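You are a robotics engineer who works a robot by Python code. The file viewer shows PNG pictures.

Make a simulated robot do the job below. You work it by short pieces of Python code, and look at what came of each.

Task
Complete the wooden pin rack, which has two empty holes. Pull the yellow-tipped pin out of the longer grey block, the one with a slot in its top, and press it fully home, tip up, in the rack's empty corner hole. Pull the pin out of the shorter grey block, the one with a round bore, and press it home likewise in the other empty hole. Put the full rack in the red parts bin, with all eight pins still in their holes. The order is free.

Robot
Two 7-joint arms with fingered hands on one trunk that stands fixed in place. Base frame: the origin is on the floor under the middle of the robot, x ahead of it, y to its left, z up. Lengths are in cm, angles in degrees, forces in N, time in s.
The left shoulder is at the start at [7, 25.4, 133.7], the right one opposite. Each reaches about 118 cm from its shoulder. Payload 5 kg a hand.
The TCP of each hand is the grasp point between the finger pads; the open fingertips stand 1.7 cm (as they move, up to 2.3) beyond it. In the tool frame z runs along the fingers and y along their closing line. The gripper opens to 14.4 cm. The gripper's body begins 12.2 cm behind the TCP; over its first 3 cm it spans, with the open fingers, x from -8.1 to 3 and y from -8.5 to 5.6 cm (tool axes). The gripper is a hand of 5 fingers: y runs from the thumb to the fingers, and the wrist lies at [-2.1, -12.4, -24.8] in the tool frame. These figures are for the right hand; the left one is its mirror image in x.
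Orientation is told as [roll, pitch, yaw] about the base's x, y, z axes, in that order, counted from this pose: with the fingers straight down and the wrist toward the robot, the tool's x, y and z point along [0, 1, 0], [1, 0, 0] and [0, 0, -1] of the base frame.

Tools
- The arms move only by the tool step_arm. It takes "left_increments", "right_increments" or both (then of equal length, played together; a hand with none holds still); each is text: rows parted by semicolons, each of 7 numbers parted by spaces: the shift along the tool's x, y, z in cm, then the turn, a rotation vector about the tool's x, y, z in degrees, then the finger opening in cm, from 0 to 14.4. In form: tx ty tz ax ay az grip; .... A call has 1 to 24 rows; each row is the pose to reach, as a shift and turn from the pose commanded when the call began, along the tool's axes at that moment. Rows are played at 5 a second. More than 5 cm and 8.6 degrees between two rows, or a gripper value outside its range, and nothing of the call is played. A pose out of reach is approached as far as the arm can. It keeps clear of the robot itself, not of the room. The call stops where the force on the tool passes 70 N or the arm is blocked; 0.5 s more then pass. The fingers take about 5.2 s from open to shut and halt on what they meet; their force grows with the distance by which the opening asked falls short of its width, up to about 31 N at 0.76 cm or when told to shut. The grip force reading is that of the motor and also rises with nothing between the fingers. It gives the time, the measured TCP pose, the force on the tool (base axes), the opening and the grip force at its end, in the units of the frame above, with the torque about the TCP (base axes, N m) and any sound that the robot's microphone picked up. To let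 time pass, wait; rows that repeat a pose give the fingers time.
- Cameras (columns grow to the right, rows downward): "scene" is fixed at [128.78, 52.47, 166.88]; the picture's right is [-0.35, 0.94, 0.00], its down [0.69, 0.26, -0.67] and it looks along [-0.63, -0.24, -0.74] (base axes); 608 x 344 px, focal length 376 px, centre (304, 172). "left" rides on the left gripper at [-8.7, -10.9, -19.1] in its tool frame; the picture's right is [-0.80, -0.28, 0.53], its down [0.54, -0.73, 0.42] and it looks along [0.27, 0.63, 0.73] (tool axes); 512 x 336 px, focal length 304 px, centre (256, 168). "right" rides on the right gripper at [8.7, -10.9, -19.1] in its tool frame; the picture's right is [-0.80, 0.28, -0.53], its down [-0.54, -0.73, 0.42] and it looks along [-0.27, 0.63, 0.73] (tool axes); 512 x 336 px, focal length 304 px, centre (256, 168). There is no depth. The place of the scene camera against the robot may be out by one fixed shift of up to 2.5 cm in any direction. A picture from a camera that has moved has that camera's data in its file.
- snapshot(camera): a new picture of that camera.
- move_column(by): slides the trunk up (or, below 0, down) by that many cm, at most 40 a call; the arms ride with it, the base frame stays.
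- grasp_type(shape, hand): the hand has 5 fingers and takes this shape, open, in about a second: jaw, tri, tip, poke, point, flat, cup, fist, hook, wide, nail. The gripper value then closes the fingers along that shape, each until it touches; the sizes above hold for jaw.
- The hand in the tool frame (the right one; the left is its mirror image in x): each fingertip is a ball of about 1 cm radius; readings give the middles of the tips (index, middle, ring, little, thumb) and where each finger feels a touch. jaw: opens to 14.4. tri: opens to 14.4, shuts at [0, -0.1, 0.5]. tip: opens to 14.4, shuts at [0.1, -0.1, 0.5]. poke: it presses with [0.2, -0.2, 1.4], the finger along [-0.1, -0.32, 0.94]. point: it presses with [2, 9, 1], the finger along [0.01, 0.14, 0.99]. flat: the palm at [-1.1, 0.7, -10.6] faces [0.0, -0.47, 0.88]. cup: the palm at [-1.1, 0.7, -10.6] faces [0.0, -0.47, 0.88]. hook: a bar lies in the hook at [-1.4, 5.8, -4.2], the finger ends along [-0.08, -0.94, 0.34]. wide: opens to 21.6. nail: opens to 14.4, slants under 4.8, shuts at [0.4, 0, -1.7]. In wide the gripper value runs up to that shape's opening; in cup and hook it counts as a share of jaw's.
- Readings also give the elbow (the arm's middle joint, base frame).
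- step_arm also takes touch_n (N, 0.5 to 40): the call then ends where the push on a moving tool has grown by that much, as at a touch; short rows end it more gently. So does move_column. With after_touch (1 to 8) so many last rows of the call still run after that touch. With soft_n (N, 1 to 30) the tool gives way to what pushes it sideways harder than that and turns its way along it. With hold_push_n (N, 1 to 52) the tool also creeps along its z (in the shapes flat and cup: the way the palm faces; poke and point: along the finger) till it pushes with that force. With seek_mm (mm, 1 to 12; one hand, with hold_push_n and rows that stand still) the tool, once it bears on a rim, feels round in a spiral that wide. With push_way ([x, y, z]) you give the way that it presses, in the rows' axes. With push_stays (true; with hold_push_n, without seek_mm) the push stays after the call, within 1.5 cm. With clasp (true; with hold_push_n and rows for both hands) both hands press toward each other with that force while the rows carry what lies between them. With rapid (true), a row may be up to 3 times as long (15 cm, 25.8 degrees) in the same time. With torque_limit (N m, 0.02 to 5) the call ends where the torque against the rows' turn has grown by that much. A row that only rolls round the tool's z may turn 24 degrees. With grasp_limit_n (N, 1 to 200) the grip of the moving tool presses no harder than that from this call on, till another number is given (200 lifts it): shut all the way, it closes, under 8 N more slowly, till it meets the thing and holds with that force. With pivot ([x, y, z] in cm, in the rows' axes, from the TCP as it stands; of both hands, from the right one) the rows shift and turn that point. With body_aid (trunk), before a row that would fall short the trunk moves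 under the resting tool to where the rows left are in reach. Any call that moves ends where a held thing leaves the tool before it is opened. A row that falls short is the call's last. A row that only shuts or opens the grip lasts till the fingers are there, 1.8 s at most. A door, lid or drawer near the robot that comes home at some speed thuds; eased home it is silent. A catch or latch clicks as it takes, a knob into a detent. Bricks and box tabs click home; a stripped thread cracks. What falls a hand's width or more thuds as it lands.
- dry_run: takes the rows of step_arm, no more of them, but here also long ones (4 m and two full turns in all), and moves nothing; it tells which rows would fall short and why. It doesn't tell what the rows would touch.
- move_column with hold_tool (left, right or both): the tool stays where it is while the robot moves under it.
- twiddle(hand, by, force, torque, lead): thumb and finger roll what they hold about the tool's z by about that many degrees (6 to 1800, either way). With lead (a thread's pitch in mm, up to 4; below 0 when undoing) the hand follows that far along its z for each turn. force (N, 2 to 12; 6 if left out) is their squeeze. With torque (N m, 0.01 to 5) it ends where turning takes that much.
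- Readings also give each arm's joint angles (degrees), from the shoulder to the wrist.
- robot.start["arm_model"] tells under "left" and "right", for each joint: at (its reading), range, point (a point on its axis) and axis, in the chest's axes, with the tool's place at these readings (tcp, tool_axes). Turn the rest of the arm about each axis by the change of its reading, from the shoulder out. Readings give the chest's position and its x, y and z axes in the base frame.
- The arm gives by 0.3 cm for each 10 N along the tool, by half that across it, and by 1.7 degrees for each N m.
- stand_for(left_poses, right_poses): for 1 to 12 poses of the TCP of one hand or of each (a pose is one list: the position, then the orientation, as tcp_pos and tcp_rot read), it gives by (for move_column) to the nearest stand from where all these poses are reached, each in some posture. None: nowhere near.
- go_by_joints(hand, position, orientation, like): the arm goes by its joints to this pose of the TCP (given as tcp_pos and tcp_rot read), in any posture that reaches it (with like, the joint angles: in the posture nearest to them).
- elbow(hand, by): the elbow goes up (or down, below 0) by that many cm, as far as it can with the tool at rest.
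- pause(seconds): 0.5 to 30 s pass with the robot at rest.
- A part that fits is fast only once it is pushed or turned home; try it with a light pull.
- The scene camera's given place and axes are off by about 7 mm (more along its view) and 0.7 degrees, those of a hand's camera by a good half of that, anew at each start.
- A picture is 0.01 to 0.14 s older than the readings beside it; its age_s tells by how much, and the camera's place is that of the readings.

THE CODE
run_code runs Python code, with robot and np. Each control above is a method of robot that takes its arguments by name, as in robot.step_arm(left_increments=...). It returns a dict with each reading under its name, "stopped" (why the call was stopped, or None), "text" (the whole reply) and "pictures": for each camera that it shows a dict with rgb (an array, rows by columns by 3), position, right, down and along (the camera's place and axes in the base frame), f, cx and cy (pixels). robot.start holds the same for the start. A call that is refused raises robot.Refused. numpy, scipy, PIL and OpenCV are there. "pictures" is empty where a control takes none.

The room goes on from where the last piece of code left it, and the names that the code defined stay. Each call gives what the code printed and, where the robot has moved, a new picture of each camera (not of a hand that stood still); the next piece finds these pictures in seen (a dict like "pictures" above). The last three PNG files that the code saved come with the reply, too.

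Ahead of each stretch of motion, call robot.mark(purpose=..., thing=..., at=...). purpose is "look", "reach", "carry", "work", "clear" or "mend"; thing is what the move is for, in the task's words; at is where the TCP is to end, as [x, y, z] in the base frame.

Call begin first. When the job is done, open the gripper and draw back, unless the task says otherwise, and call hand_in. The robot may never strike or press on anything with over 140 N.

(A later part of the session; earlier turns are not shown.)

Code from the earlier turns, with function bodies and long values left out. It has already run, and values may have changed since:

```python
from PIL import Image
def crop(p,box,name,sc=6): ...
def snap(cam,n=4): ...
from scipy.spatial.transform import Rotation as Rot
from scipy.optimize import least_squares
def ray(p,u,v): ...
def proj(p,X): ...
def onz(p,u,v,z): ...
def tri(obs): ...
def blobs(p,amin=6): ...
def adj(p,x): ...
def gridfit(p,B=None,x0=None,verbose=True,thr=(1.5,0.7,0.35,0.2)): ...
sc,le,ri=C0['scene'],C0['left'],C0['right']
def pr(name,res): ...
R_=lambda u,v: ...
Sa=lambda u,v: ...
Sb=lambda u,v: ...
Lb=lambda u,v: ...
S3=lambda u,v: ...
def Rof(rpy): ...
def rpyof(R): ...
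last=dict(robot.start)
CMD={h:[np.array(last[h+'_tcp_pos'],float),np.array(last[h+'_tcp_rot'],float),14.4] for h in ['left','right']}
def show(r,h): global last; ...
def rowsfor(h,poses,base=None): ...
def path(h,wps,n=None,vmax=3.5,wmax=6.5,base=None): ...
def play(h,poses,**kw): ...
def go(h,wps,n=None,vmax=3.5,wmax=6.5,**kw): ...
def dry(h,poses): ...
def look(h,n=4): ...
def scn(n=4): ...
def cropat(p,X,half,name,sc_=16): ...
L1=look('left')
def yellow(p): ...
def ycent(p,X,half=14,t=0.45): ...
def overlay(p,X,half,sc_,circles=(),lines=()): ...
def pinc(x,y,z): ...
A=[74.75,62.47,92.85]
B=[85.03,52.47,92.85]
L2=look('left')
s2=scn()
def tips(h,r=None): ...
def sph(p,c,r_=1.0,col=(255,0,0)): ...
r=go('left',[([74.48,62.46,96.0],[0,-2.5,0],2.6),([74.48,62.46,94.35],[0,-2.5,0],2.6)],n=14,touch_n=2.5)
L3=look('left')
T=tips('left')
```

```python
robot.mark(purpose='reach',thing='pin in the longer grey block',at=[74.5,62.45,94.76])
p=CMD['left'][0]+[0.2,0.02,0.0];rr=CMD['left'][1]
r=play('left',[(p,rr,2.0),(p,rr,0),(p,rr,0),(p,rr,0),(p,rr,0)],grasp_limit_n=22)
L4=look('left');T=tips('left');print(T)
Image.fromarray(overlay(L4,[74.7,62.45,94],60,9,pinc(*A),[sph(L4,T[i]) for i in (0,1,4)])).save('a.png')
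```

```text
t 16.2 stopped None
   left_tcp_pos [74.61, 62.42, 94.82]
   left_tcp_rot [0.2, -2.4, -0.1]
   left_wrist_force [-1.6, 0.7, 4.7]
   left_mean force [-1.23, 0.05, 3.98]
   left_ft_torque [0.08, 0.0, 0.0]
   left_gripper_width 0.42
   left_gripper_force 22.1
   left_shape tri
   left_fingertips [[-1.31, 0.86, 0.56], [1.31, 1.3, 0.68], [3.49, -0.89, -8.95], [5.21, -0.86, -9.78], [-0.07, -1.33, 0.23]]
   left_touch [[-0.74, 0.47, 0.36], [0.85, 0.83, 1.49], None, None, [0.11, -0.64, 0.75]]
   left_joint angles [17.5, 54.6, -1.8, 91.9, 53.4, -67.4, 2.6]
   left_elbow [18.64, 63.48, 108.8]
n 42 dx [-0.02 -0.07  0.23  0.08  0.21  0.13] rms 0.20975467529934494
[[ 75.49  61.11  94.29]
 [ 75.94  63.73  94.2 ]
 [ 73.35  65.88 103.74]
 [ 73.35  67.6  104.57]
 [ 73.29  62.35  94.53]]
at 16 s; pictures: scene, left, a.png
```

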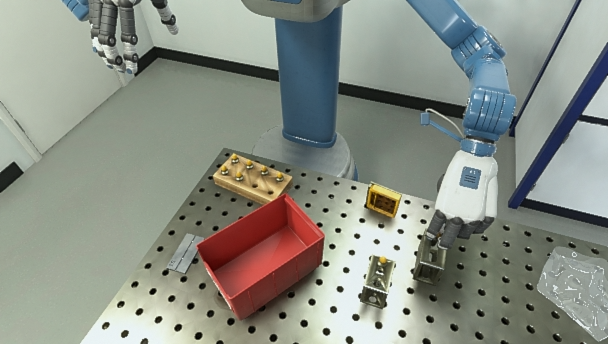

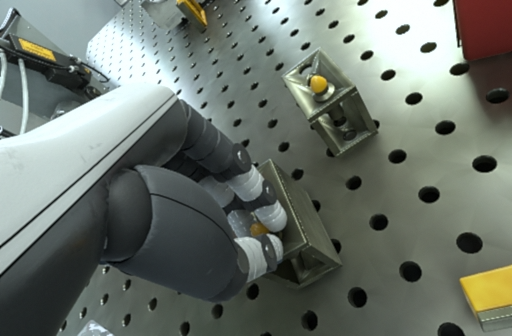

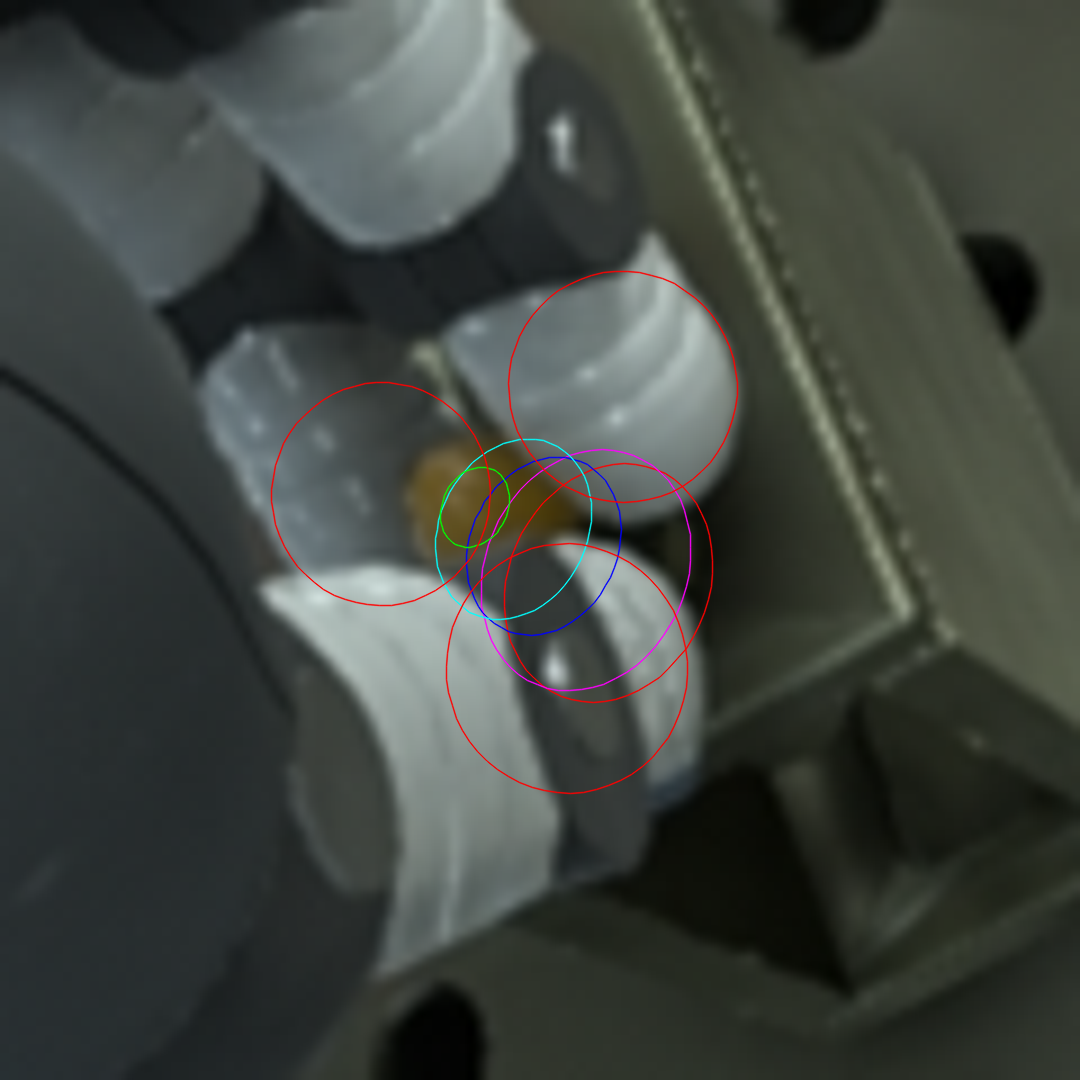

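```python
robot.mark(purpose='work',thing='pin in the longer grey block',at=[74.5,62.45,101])
p=CMD['left'][0].copy();rr=CMD['left'][1].copy()
r=play('left',[(p+[0,0,z],rr,0) for z in np.linspace(0.15,1.4,8)],touch_n=30)
L5=look('left');T=tips('left');print(T);s5=scn()
Image.fromarray(overlay(L5,[74.7,62.45,94],60,9,pinc(*A),[sph(L5,T[i]) for i in (0,1,4)])).save('a.png')
cropat(s5,[74.7,62.45,94],35,'b.png',14)
```

```text
t 18.3 stopped None
   left_tcp_pos [74.53, 62.46, 96.16]
   left_tcp_rot [0.1, -2.4, -0.2]
   left_wrist_force [0.9, 0.5, 0.0]
   left_ft_torque [0.01, 0.02, 0.01]
   left_gripper_width 0.32
   left_gripper_force 15.2
   left_shape tri
   left_fingertips [[-1.31, 0.86, 0.56], [1.41, 1.31, 0.73], [3.43, -0.53, -9.3], [5.22, -0.85, -9.97], [0.0, -1.19, 0.33]]
   left_touch [[-0.56, 0.59, 0.67], [0.81, 0.97, 1.29], None, None, [0.11, -0.51, 0.6]]
   left_joint angles [18.1, 55.2, -1.6, 92.6, 53.9, -68.5, 3.0]
   left_elbow [18.41, 63.46, 109.43]
n 46 dx [0.15 0.03 0.25 0.22 0.03 0.08] rms 0.181935615444088
[[ 75.41  61.15  95.63]
 [ 75.87  63.87  95.49]
 [ 73.62  65.88 105.44]
 [ 73.28  67.67 106.09]
 [ 73.35  62.46  95.78]]
b.png origin (402, 200) scale 14
at 18 s; pictures: scene, left, a.png, b.png
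```

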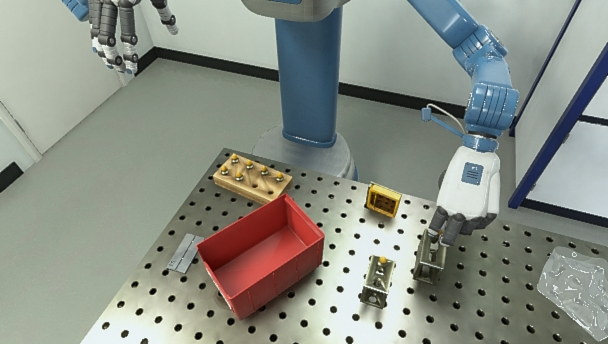

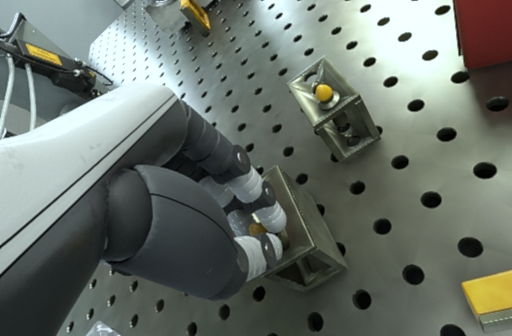

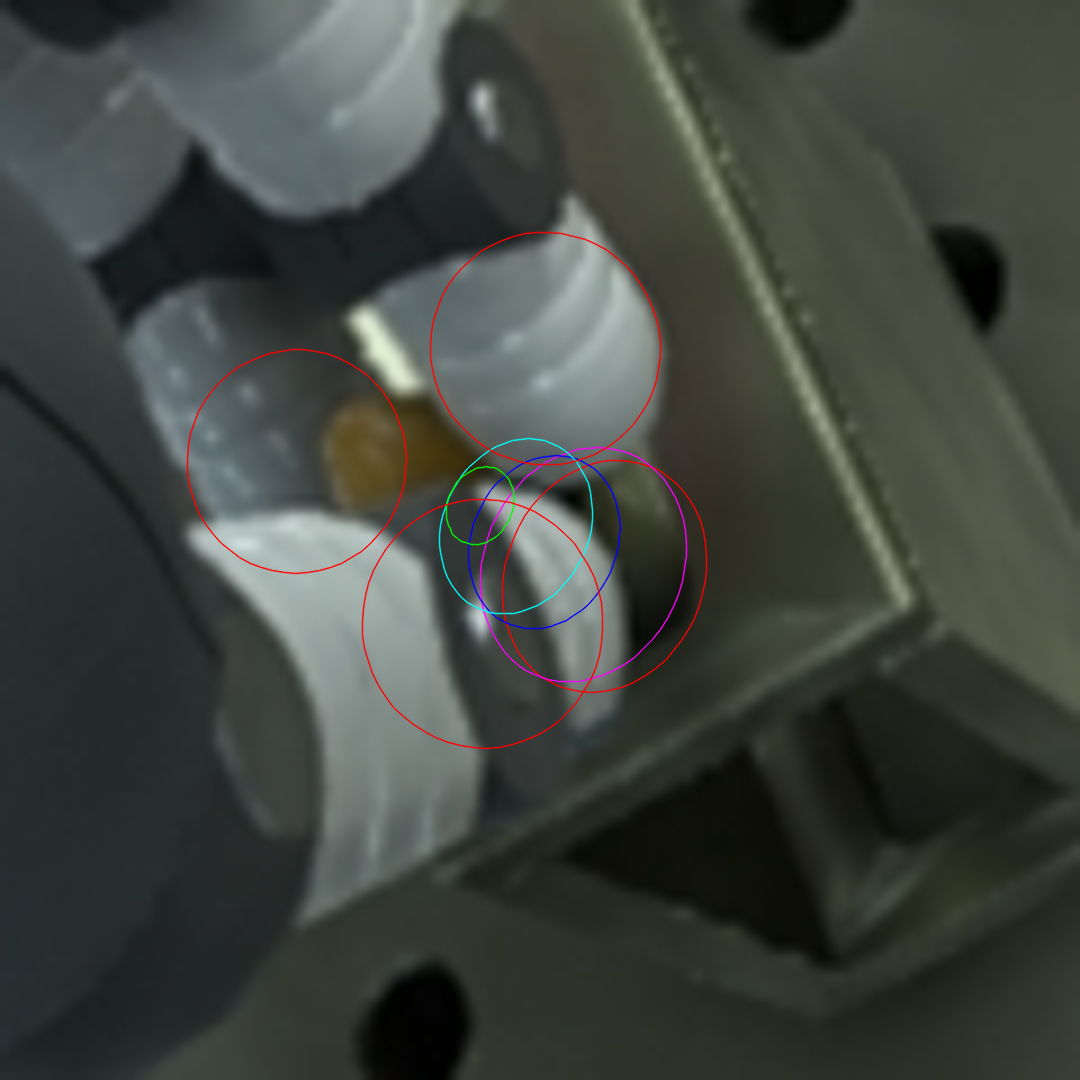

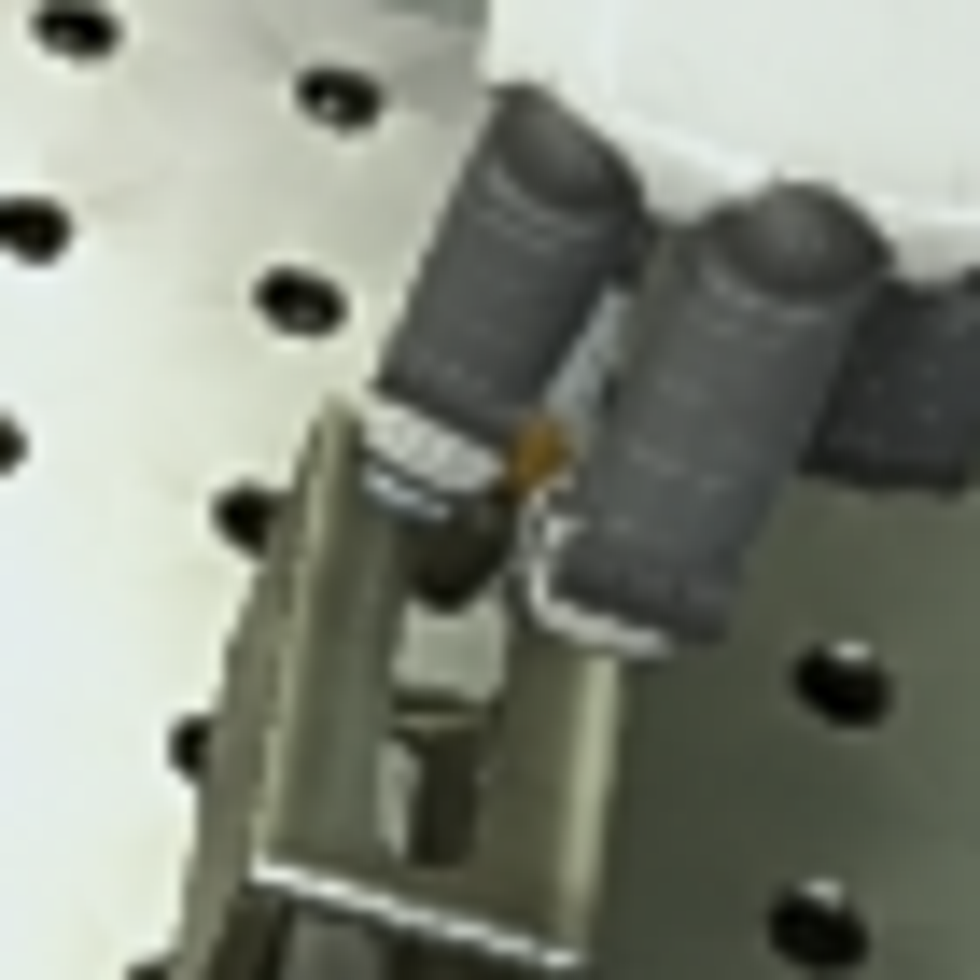

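```python
robot.mark(purpose='work',thing='pin in the longer grey block',at=[74.5,62.45,102.5])
p=CMD['left'][0].copy();rr=CMD['left'][1].copy()
r=play('left',[(p+[0,0,z],rr,0) for z in [0.3,0.7,1.1,1.6,2.2,3,4,5,5.8,6.3]])
L6=look('left');T=tips('left');print(T);s6=scn()
X=np.array(last['left_tcp_pos'])-[0,0,2]
cropat(L6,X,50,'a.png',10)
cropat(s6,X,25,'b.png',20)
```

```text
t 20.8 stopped None
   left_tcp_pos [74.57, 62.4, 102.38]
   left_tcp_rot [0.1, -2.3, -0.1]
   left_wrist_force [-0.1, -0.4, -1.7]
   left_ft_torque [-0.02, 0.0, 0.04]
   left_gripper_width 0.17
   left_gripper_force 22.2
   left_shape tri
   left_fingertips [[-1.28, 0.66, 0.43], [1.35, 1.43, 0.76], [3.43, -0.53, -9.3], [5.22, -0.85, -9.97], [0.0, -1.1, 0.32]]
   left_touch [[-0.71, 0.52, 0.61], [0.78, 0.98, 1.11], None, None, [0.16, -0.44, 0.62]]
   left_joint angles [22.5, 57.4, -1.6, 94.3, 55.9, -73.9, 4.5]
   left_elbow [19.89, 65.06, 111.71]
n 64 dx [ 0.06  0.11  0.23  0.02  0.17 -0.08] rms 0.17962171776323804
[[ 75.24  61.12 101.97]
 [ 76.03  63.75 101.68]
 [ 73.67  65.82 111.66]
 [ 73.33  67.6  112.32]
 [ 73.48  62.4  102.02]]
a.png origin (223, 190) scale 10
b.png origin (419, 192) scale 20
at 21 s; pictures: scene, left, a.png, b.png
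```

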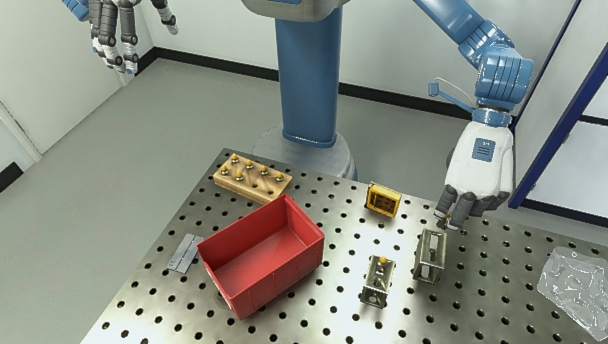

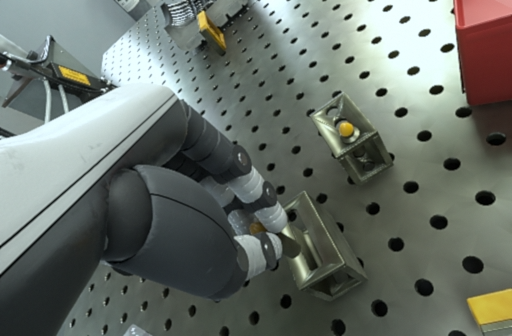

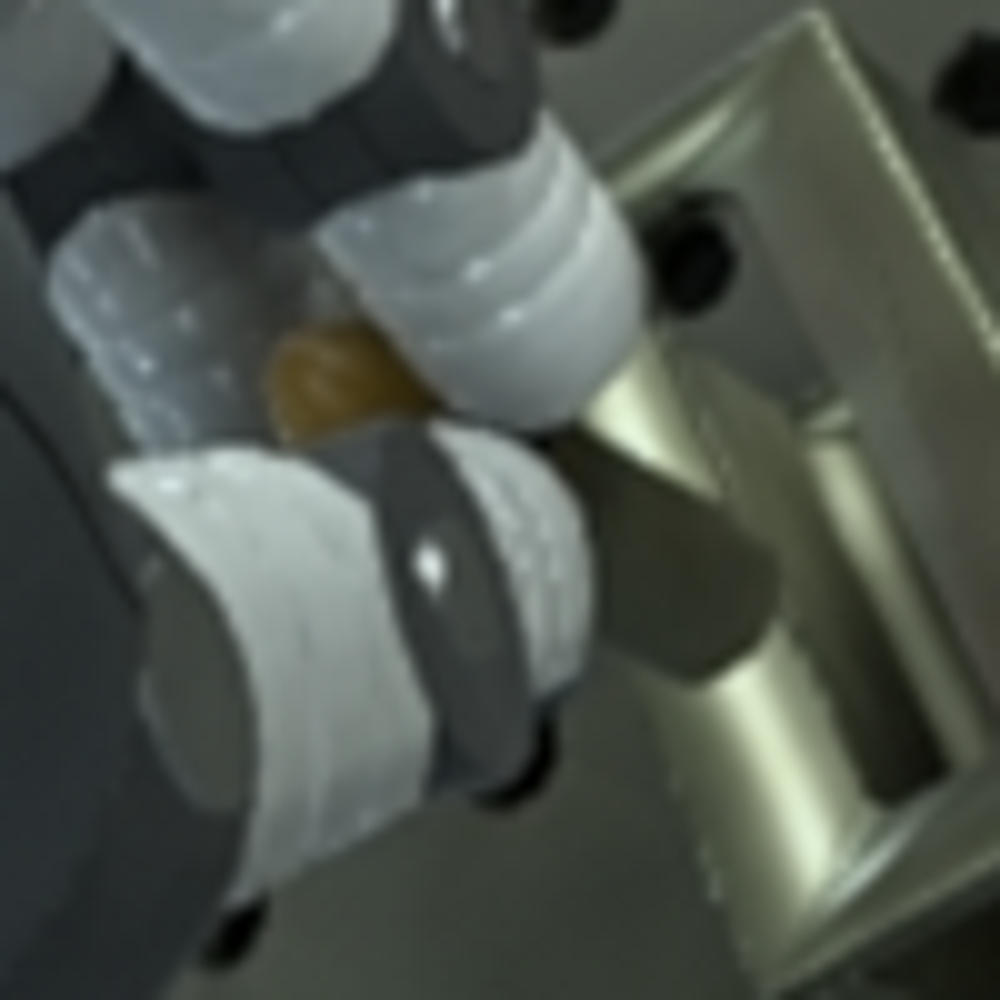

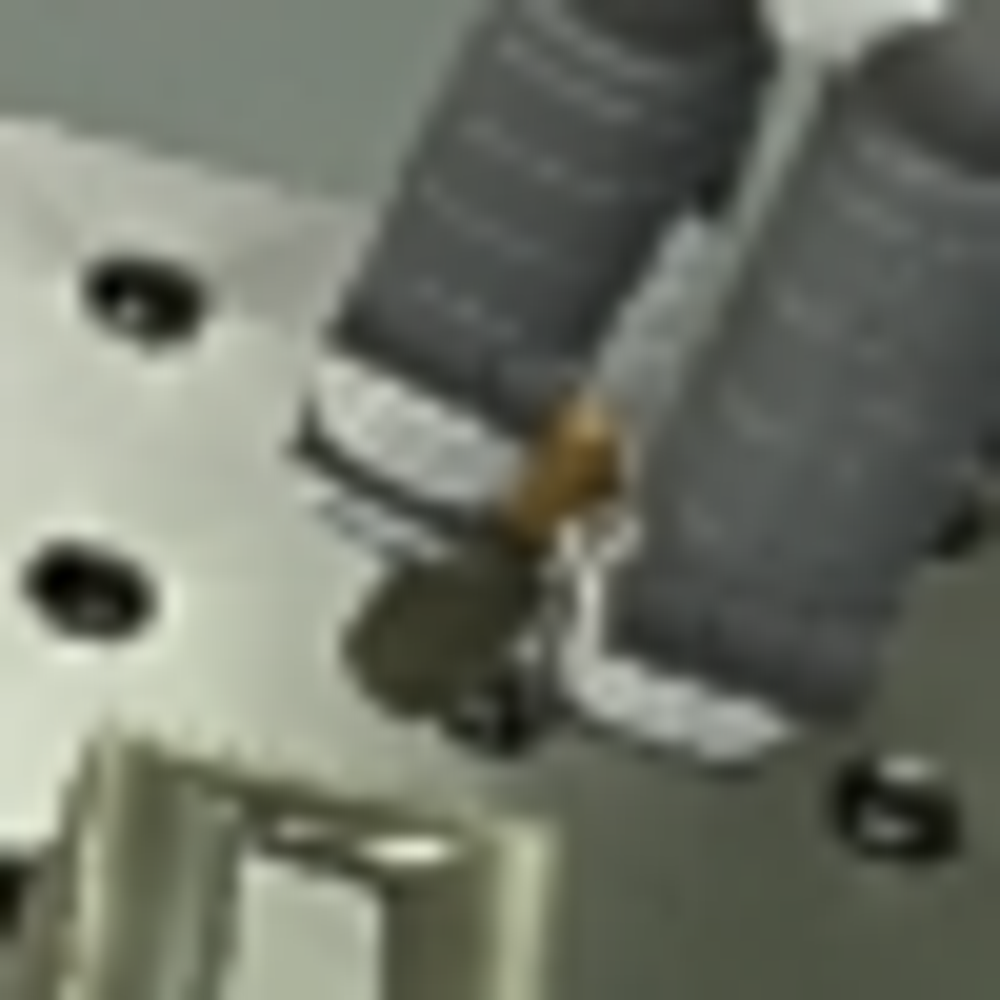

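```python
def profile(Ls,ch=0.15):
    P=[(-Ls,0.8-ch),(-Ls+ch*1.5,0.8)]+[(z,0.8) for z in np.linspace(-Ls+0.3,1.3,40)]
    P+=[(1.3+1.25*t,0.8*np.sqrt(max(1-t**1.6,0))) for t in np.linspace(0.05,1,20)]
    return np.array(P)
TH=np.linspace(0,2*np.pi,48,endpoint=False)
def pinpts(c,ax,prof):
    ax=np.array(ax)/np.linalg.norm(ax);a=np.cross(ax,[1,0,0]);a/=np.linalg.norm(a);b=np.cross(ax,a)
    return (np.array(c)+prof[:,0,None,None]*ax+prof[:,1,None,None]*(np.cos(TH)[:,None]*a+np.sin(TH)[:,None]*b)).reshape(-1,3)
from scipy.spatial import ConvexHull
def sil(p,P):
    uv=proj(p,P);H=ConvexHull(uv);return H
def sd(H,pts): return (np.array(pts)@H.equations[:,:2].T+H.equations[:,2]).max(1)
def fitpin(obs,c0,Ls=None):
    def f(x):
        P=pinpts(x[:3],[x[3],x[4],1],profile(x[5] if Ls is None else Ls))
        return np.concatenate([sd(sil(p,P),pts) for p,pts in obs]+[[0.01*(x[5]-2.5)]])
    r=least_squares(f,[*c0,0,0,2.5],diff_step=None,x_scale=[1,1,1,.3,.3,1]);x=r.x
    print('collar',x[:3],'tilt x,y',np.degrees(np.arctan(x[3:5])),'Ls',x[5],'res',r.fun)
    ax=np.array([x[3],x[4],1]);return x[:3],ax/np.linalg.norm(ax),(x[5] if Ls is None else Ls)
def pinlines(p,c,ax,Ls):
    P=pinpts(c,ax,profile(Ls));H=sil(p,P);Q=pinpts(c,ax,np.array([(0,1.1),(.4,1.1)]));H2=sil(p,Q)
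    return [(P[np.r_[H.vertices,H.vertices[0]]],(255,0,0)),(Q[np.r_[H2.vertices,H2.vertices[0]]],(0,255,255))]
oL=np.array([(600,440),(660,472),(720,505),(772,555),(778,600),(752,642),(700,685),(650,670),(605,648),(268,385),(283,340),(282,435),(340,320)])/10+[223,190]
oS=np.array([(345,645),(365,690),(420,718),(390,580),(595,400),(620,460)])/20+[419,192]
c,ax,Ls=fitpin([(L6,oL),(s6,oS)],[74.7,62.5,100.7])
Image.fromarray(np.hstack([overlay(L6,X,40,10,(),pinlines(L6,c,ax,Ls)),overlay(s6,X,20,20,(),pinlines(s6,c,ax,Ls))])).save('a.png')
Rt=Rof(last['left_tcp_rot']);pt=np.array(last['left_tcp_pos'])
print('tool collar',Rt.T@(c-pt),'axis',Rt.T@ax,'end',Rt.T@(c-ax*Ls-pt))
```

```text
collar [ 74.82  62.44 100.37] tilt x,y [7.5  5.34] Ls 3.1239220303627873 res [-0.88 -0.5  -0.21  0.2   0.51 -0.5   0.05 -0.59 -0.41  0.05  0.49 -0.4  -0.29 -0.03 -0.12 -0.31 -0.46  0.21 -0.74  0.01]
tool collar [0.04 0.16 2.02] axis [ 0.09  0.17 -0.98] end [-0.26 -0.36  5.08]
at 21 s; pictures: a.png
```

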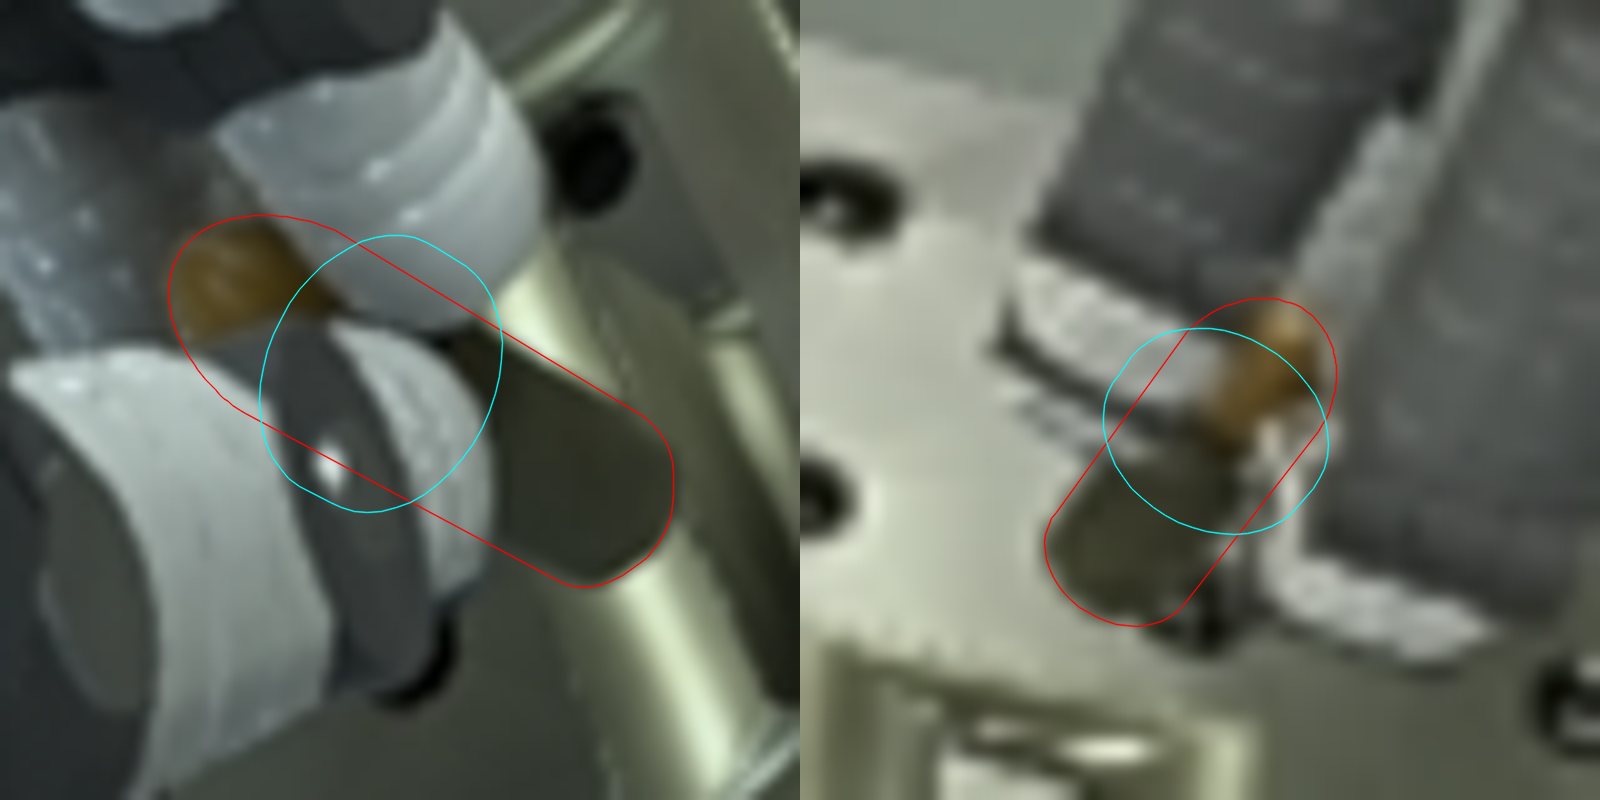

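```python
def upright(ax_tool,yaw):
    R=Rof([0,0,yaw]);a=R@(np.array(ax_tool)/np.linalg.norm(ax_tool));v=np.cross(a,[0,0,1])
    return Rot.from_rotvec(v/np.linalg.norm(v)*np.arcsin(np.linalg.norm(v))).as_matrix()@R
axT=np.array([0.09,0.145,-0.985]);endT=np.array([-0.24,-0.32,4.9])
H4=np.array([71.77,20.02,88.55]);H3=np.array([71.06,15.07,88.55])
Rg=upright(axT,35);rg=rpyof(Rg);pg=H4+[0,0,1.6]-Rg@endT;print(rg,pg)
poses=path('left',[([72.3,34,103.0],rg*0.8,0),([pg[0],pg[1]+1.2,100.5],rg,0),(pg,rg,0)],n=22)
dry('left',poses+[(pg-[0,0,4.5],rg,0)])
```

```text
[ 5.22 -8.34 34.62] [71.56 19.63 95.05]
every row is in reach
left fingertips at the last pose, as now bent (base frame): [[73.1, 19.1, 89.9], [72.1, 21.6, 90.1], [68.6, 20.7, 99.8], [67.3, 21.9, 100.6], [70.8, 19.1, 90.0]]
at 21 s; pictures: scene
```

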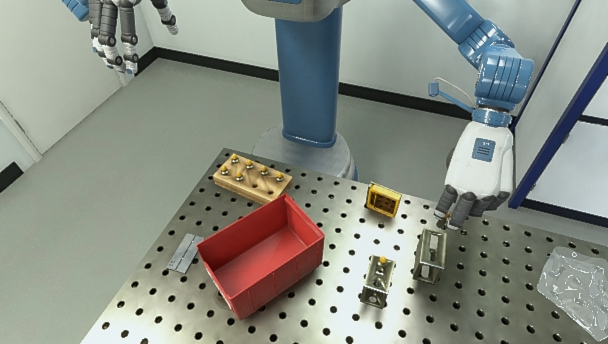

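```python
robot.mark(purpose='carry',thing='pin from the longer block, to the rack\'s corner hole',at=list(pg-[0,0,4.3]))
r=play('left',poses,grasp_limit_n=15)
L7=look('left');T=tips('left');print(T);s7=scn()
X=np.array(last['left_tcp_pos'])-[0,0,3.5]
cropat(L7,X,50,'a.png',10)
cropat(s7,X,25,'b.png',20)
R7=snap('right');crop(R7,(0,0,512,336),'c.png',2)
```

```text
t 25.9 stopped None
   left_tcp_pos [71.64, 19.53, 95.02]
   left_tcp_rot [5.4, -8.3, 34.6]
   left_wrist_force [0.9, -0.7, -0.6]
   left_ft_torque [-0.02, 0.02, 0.01]
   left_gripper_width 0.29
   left_gripper_force 15.5
   left_shape tri
   left_fingertips [[-1.28, 0.66, 0.43], [1.24, 1.35, 0.69], [3.43, -0.53, -9.3], [5.22, -0.85, -9.97], [-0.01, -1.19, 0.28]]
   left_touch [[-0.7, 0.64, 0.56], [0.73, 1.01, 1.08], None, None, [-0.08, -0.53, 0.56]]
   left_joint angles [54.7, 34.8, -67.6, 113.4, 17.2, -112.6, 89.2]
   left_elbow [40.39, 49.54, 111.7]
n 16 dx [-0.07  0.03  0.26 -0.11  0.06  0.03] rms 0.20823764002345915
[[ 72.94  18.93  94.57]
 [ 72.07  21.4   94.65]
 [ 68.63  20.54 104.42]
 [ 67.29  21.7  105.21]
 [ 70.69  18.9   94.57]]
a.png origin (237, 198) scale 10
b.png origin (243, 158) scale 20
at 26 s; pictures: scene, left, a.png, b.png, c.png
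```

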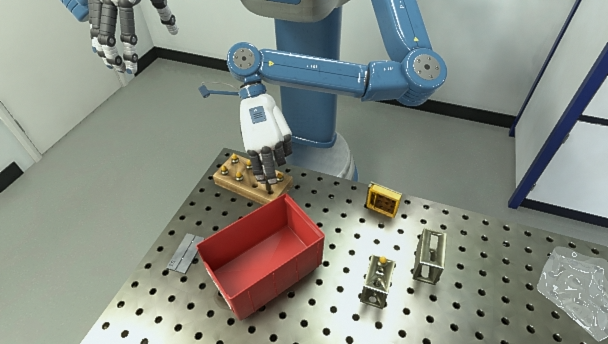

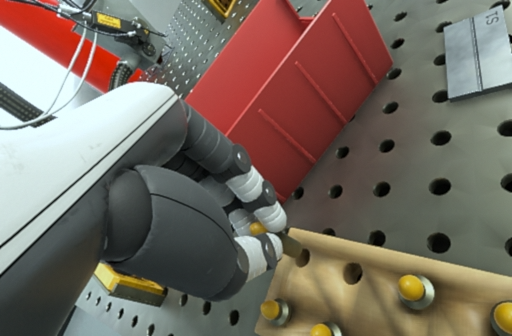

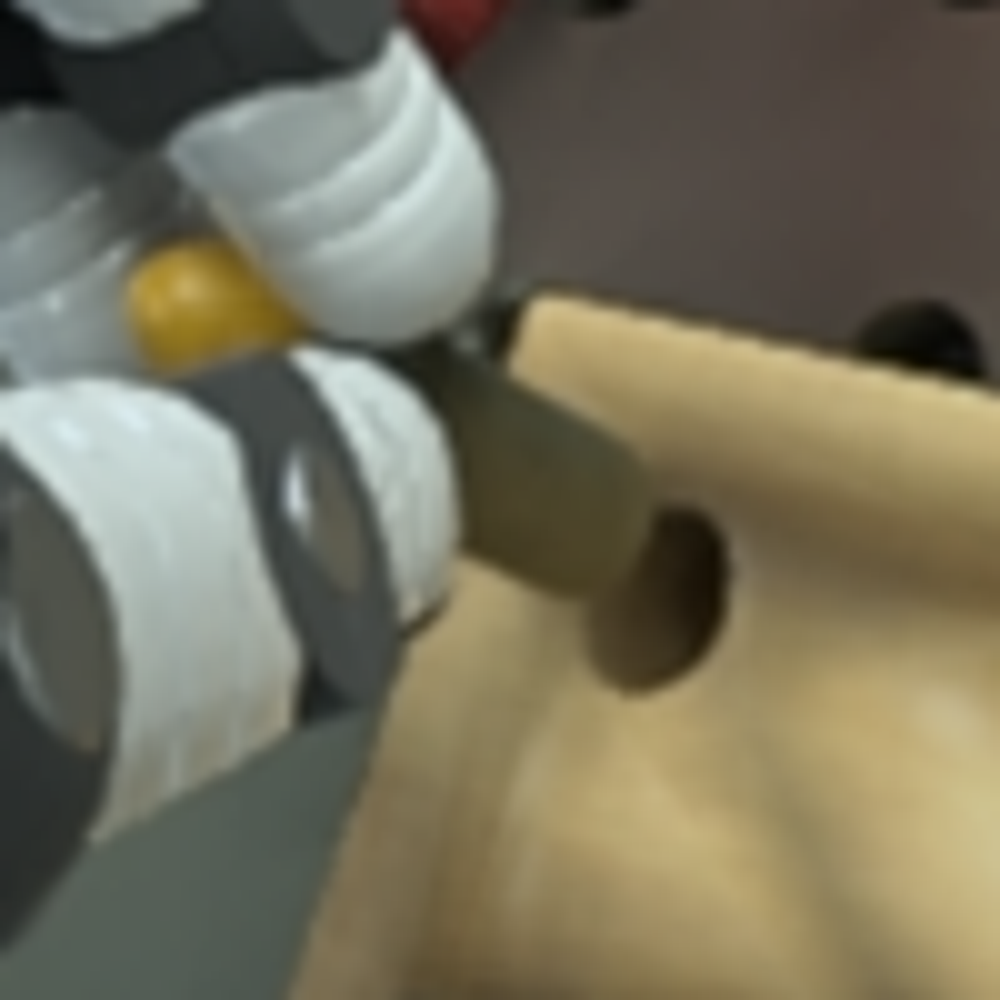

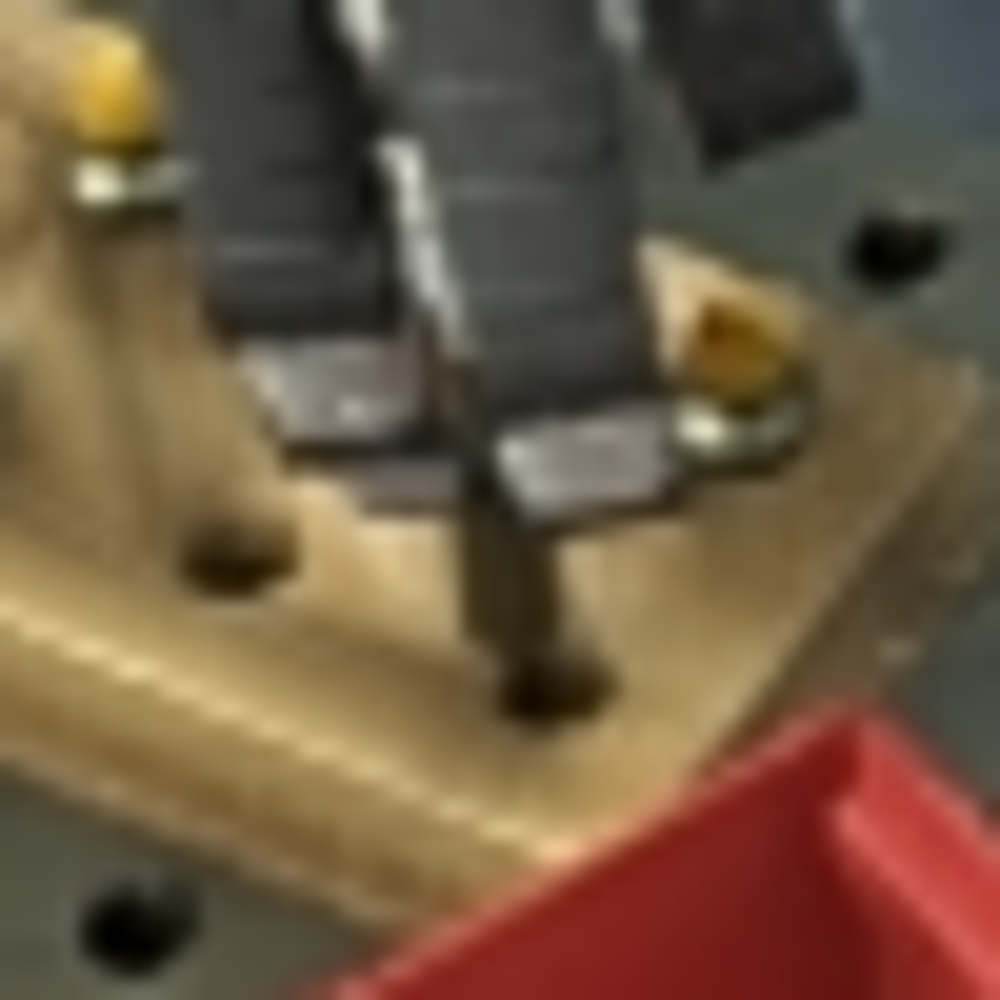

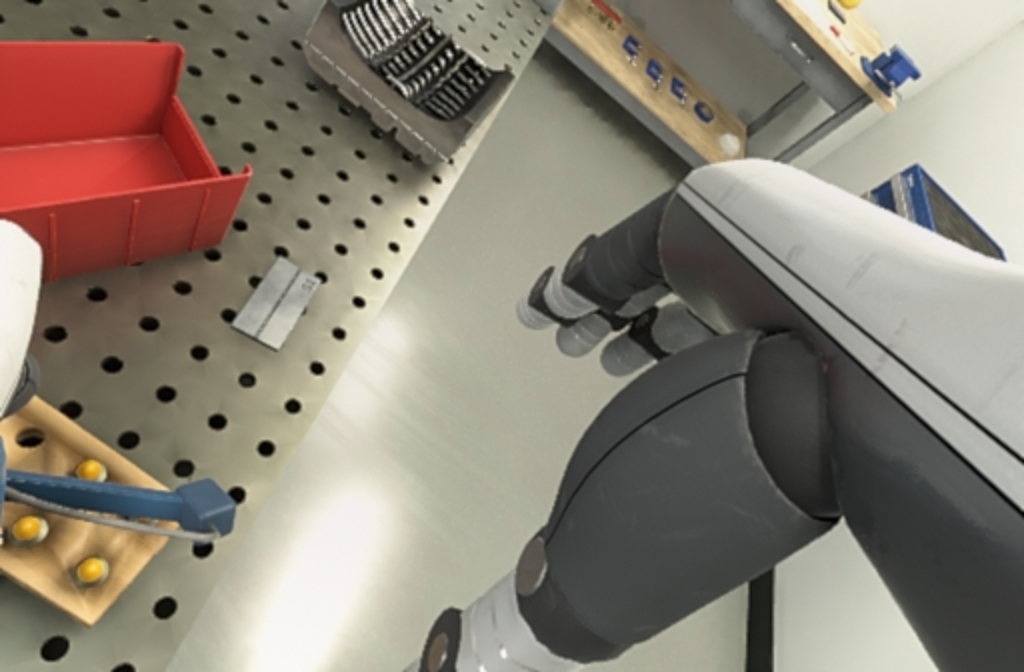

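```python
def camM(p): return np.stack([p['right'],p['down'],p['along']],1),np.array(p['position'])
def moved(p,La,Lb_):
    Ra,ta=camM(La);Rb,tb=camM(Lb_);R=Rb@Ra.T;q=dict(p)
    for k in ['right','down','along']:q[k]=R@p[k]
    q['position']=R@(p['position']-ta)+tb;return q
def profile(Ls,ch=0.1,r0=0.77):
    P=[(-Ls,r0-ch),(-Ls+ch,r0)]+[(z,r0) for z in np.linspace(-Ls+0.3,1.3,4)]
    P+=[(1.3+1.25*t,r0*np.sqrt(max(1-t**1.6,0))) for t in np.linspace(0.05,1,20)]
    return np.array(P)
oL=np.array([(520,383),(580,420),(630,453),(652,500),(630,552),(578,598),(520,578),(468,553),(128,295),(150,255),(142,355),(200,238)])/10+[237,198]
oS7=np.array([(455,540),(463,620),(557,560),(563,620),(490,655)])/20+[243,158]
c,ax,Ls=fitpin([(L7,oL),(s7,oS7)],[71.7,20,93.2])
c,ax,Ls=fitpin([(L7,oL),(s7,oS7),(moved(s6,L6,L7),oS)],[71.7,20,93.2])
print('end',c-ax*Ls)
pr('h4',tri([(L7,237+65.7,198+59.8),Sa(847,631)]))
Rt=Rof(last['left_tcp_rot']);pt=np.array(last['left_tcp_pos'])
print('tool collar',Rt.T@(c-pt),'axis',Rt.T@ax,'end',Rt.T@(c-ax*Ls-pt))
hc=[([71.77,20.02,88.35],0.8,(0,255,0)),([71.06,15.07,88.35],0.8,(0,255,0))]
Image.fromarray(np.hstack([overlay(L7,X-[0,2,1.5],50,8,hc,pinlines(L7,c,ax,Ls)),overlay(s7,X,20,20,hc,pinlines(s7,c,ax,Ls))])).save('a.png')
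Xp=[70.35,10.12,88.35]
Image.fromarray(np.hstack([overlay(L7,np.add(Xp,[0,0,1]),30,13,pinc(*Xp)),overlay(L7,np.add(Xp,[0,0,1]),30,13)])).save('b.png')
```

```text
collar [72.   19.93 93.13] tilt x,y [0.58 3.02] Ls 3.0399426526200504 res [-0.43 -0.68 -0.57  0.43 -0.22  0.03 -0.63 -0.52  0.05  0.15 -0.14 -0.17 -0.15 -0.11 -0.75 -0.29  0.46  0.01]
collar [72.   19.95 93.13] tilt x,y [0.54 2.27] Ls 3.0863431284033327 res [-0.36 -0.58 -0.42  0.55 -0.14  0.06 -0.7  -0.56  0.13  0.15 -0.06 -0.24 -0.04 -0.02 -0.89 -0.53  0.35 -0.6  -0.26  0.11 -1.04  0.08 -0.52  0.01]
end [71.97 19.82 90.04]
h4 [71.77 20.07 88.28] 0.48
tool collar [-0.05  0.26  1.95] axis [ 0.12  0.17 -0.98] end [-0.42 -0.28  4.97]
at 26 s; pictures: a.png, b.png
```

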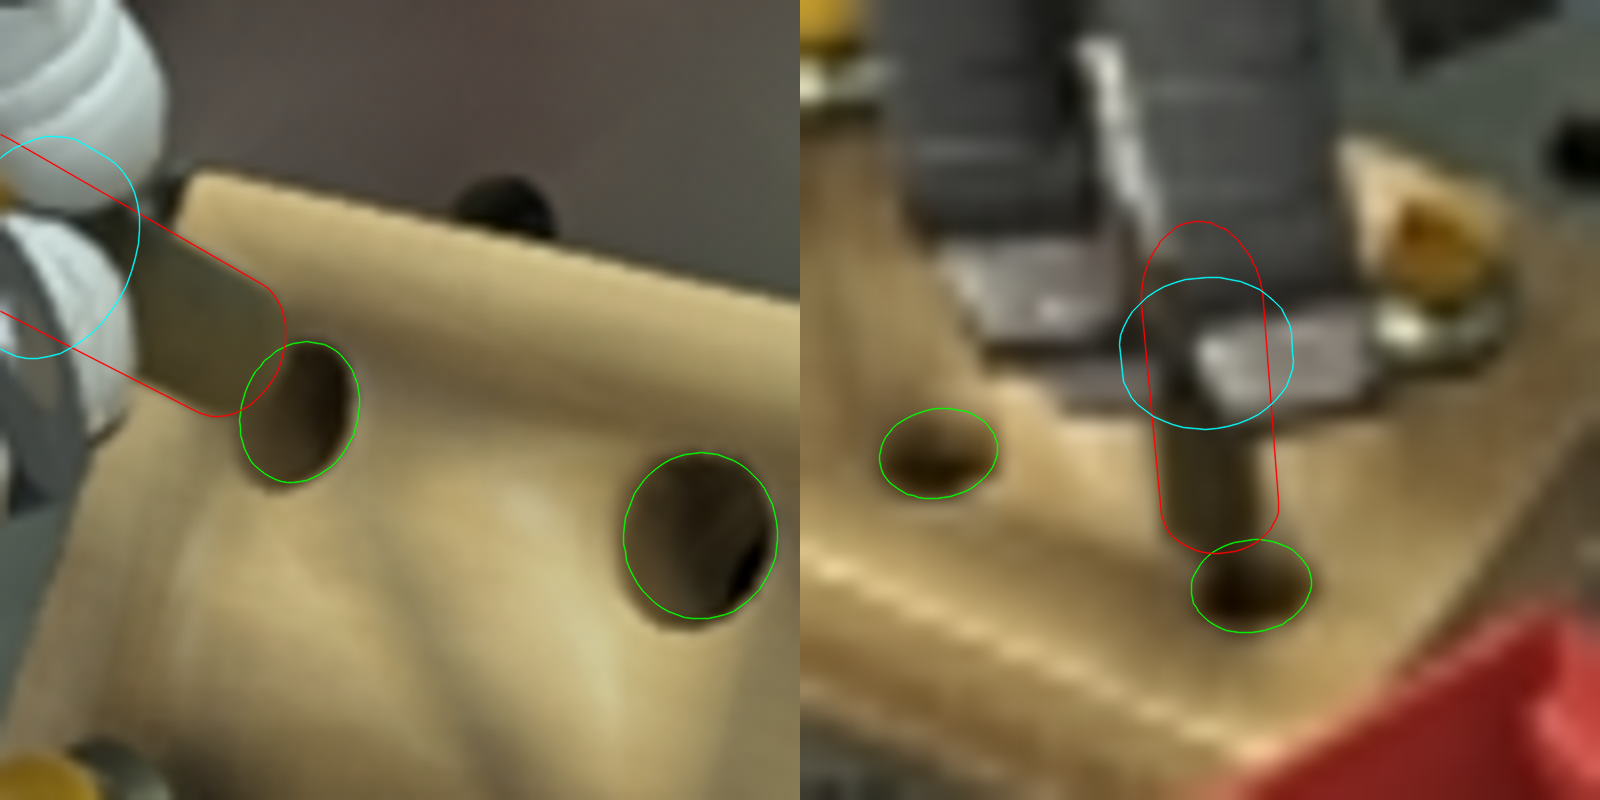

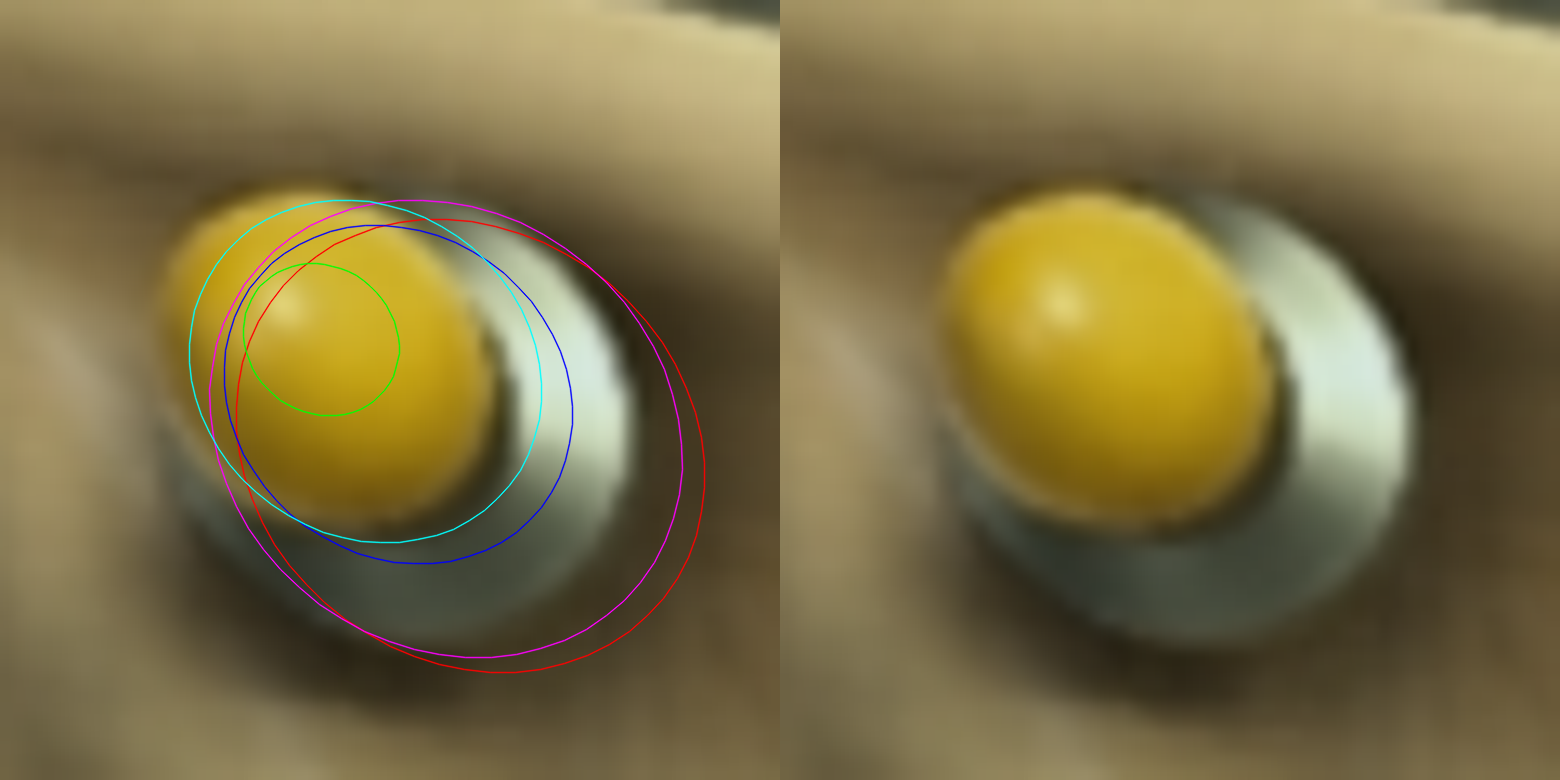

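```python
e=c-ax*Ls;pt=np.array(last['left_tcp_pos'])
dR=Rot.from_rotvec([1.8,-0.4,0],degrees=True).as_matrix()
dp=(e+dR@(pt-e)+[-0.26,0.28,0])-pt
p1=CMD['left'][0]+dp;r1=rpyof(dR@Rof(CMD['left'][1]));print(p1,r1)
robot.mark(purpose='work',thing='pin from the longer block, into the rack\'s corner hole',at=list(p1-[0,0,4.3]))
r=play('left',[(p1-[0,0,z],r1,0) for z in [0.2,0.5,0.8,1.1,1.3,1.5,1.65,1.8,1.95,2.1,2.3,2.5,2.7]],touch_n=4)
L8=look('left');s8=scn()
cropat(L8,[71.7,20.1,89],50,'a.png',10)
cropat(s8,[71.7,20.1,89],25,'b.png',20)
```

```text
[71.27 19.75 95.03] [ 6.49 -9.69 34.42]
t 28.9 stopped None
   left_tcp_pos [71.37, 19.72, 92.33]
   left_tcp_rot [6.6, -9.6, 34.6]
   left_wrist_force [1.1, 0.0, -1.0]
   left_ft_torque [0.01, 0.02, -0.01]
   left_gripper_width 0.37
   left_gripper_force 15.3
   left_shape tri
   left_fingertips [[-1.32, 0.82, 0.46], [1.24, 1.35, 0.69], [3.43, -0.53, -9.3], [5.22, -0.85, -9.97], [-0.09, -1.19, 0.28]]
   left_touch [[-0.67, 0.59, 0.6], [0.68, 0.97, 1.12], None, None, [-0.01, -0.52, 0.54]]
   left_joint angles [53.6, 34.6, -70.2, 112.3, 14.6, -111.6, 90.3]
   left_elbow [40.38, 49.5, 111.0]
n 15 dx [0.05 0.09 0.24 0.   0.08 0.06] rms 0.3548831686457263
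a.png origin (233, 193) scale 10
b.png origin (245, 165) scale 20
at 29 s; pictures: scene, left, a.png, b.png
```

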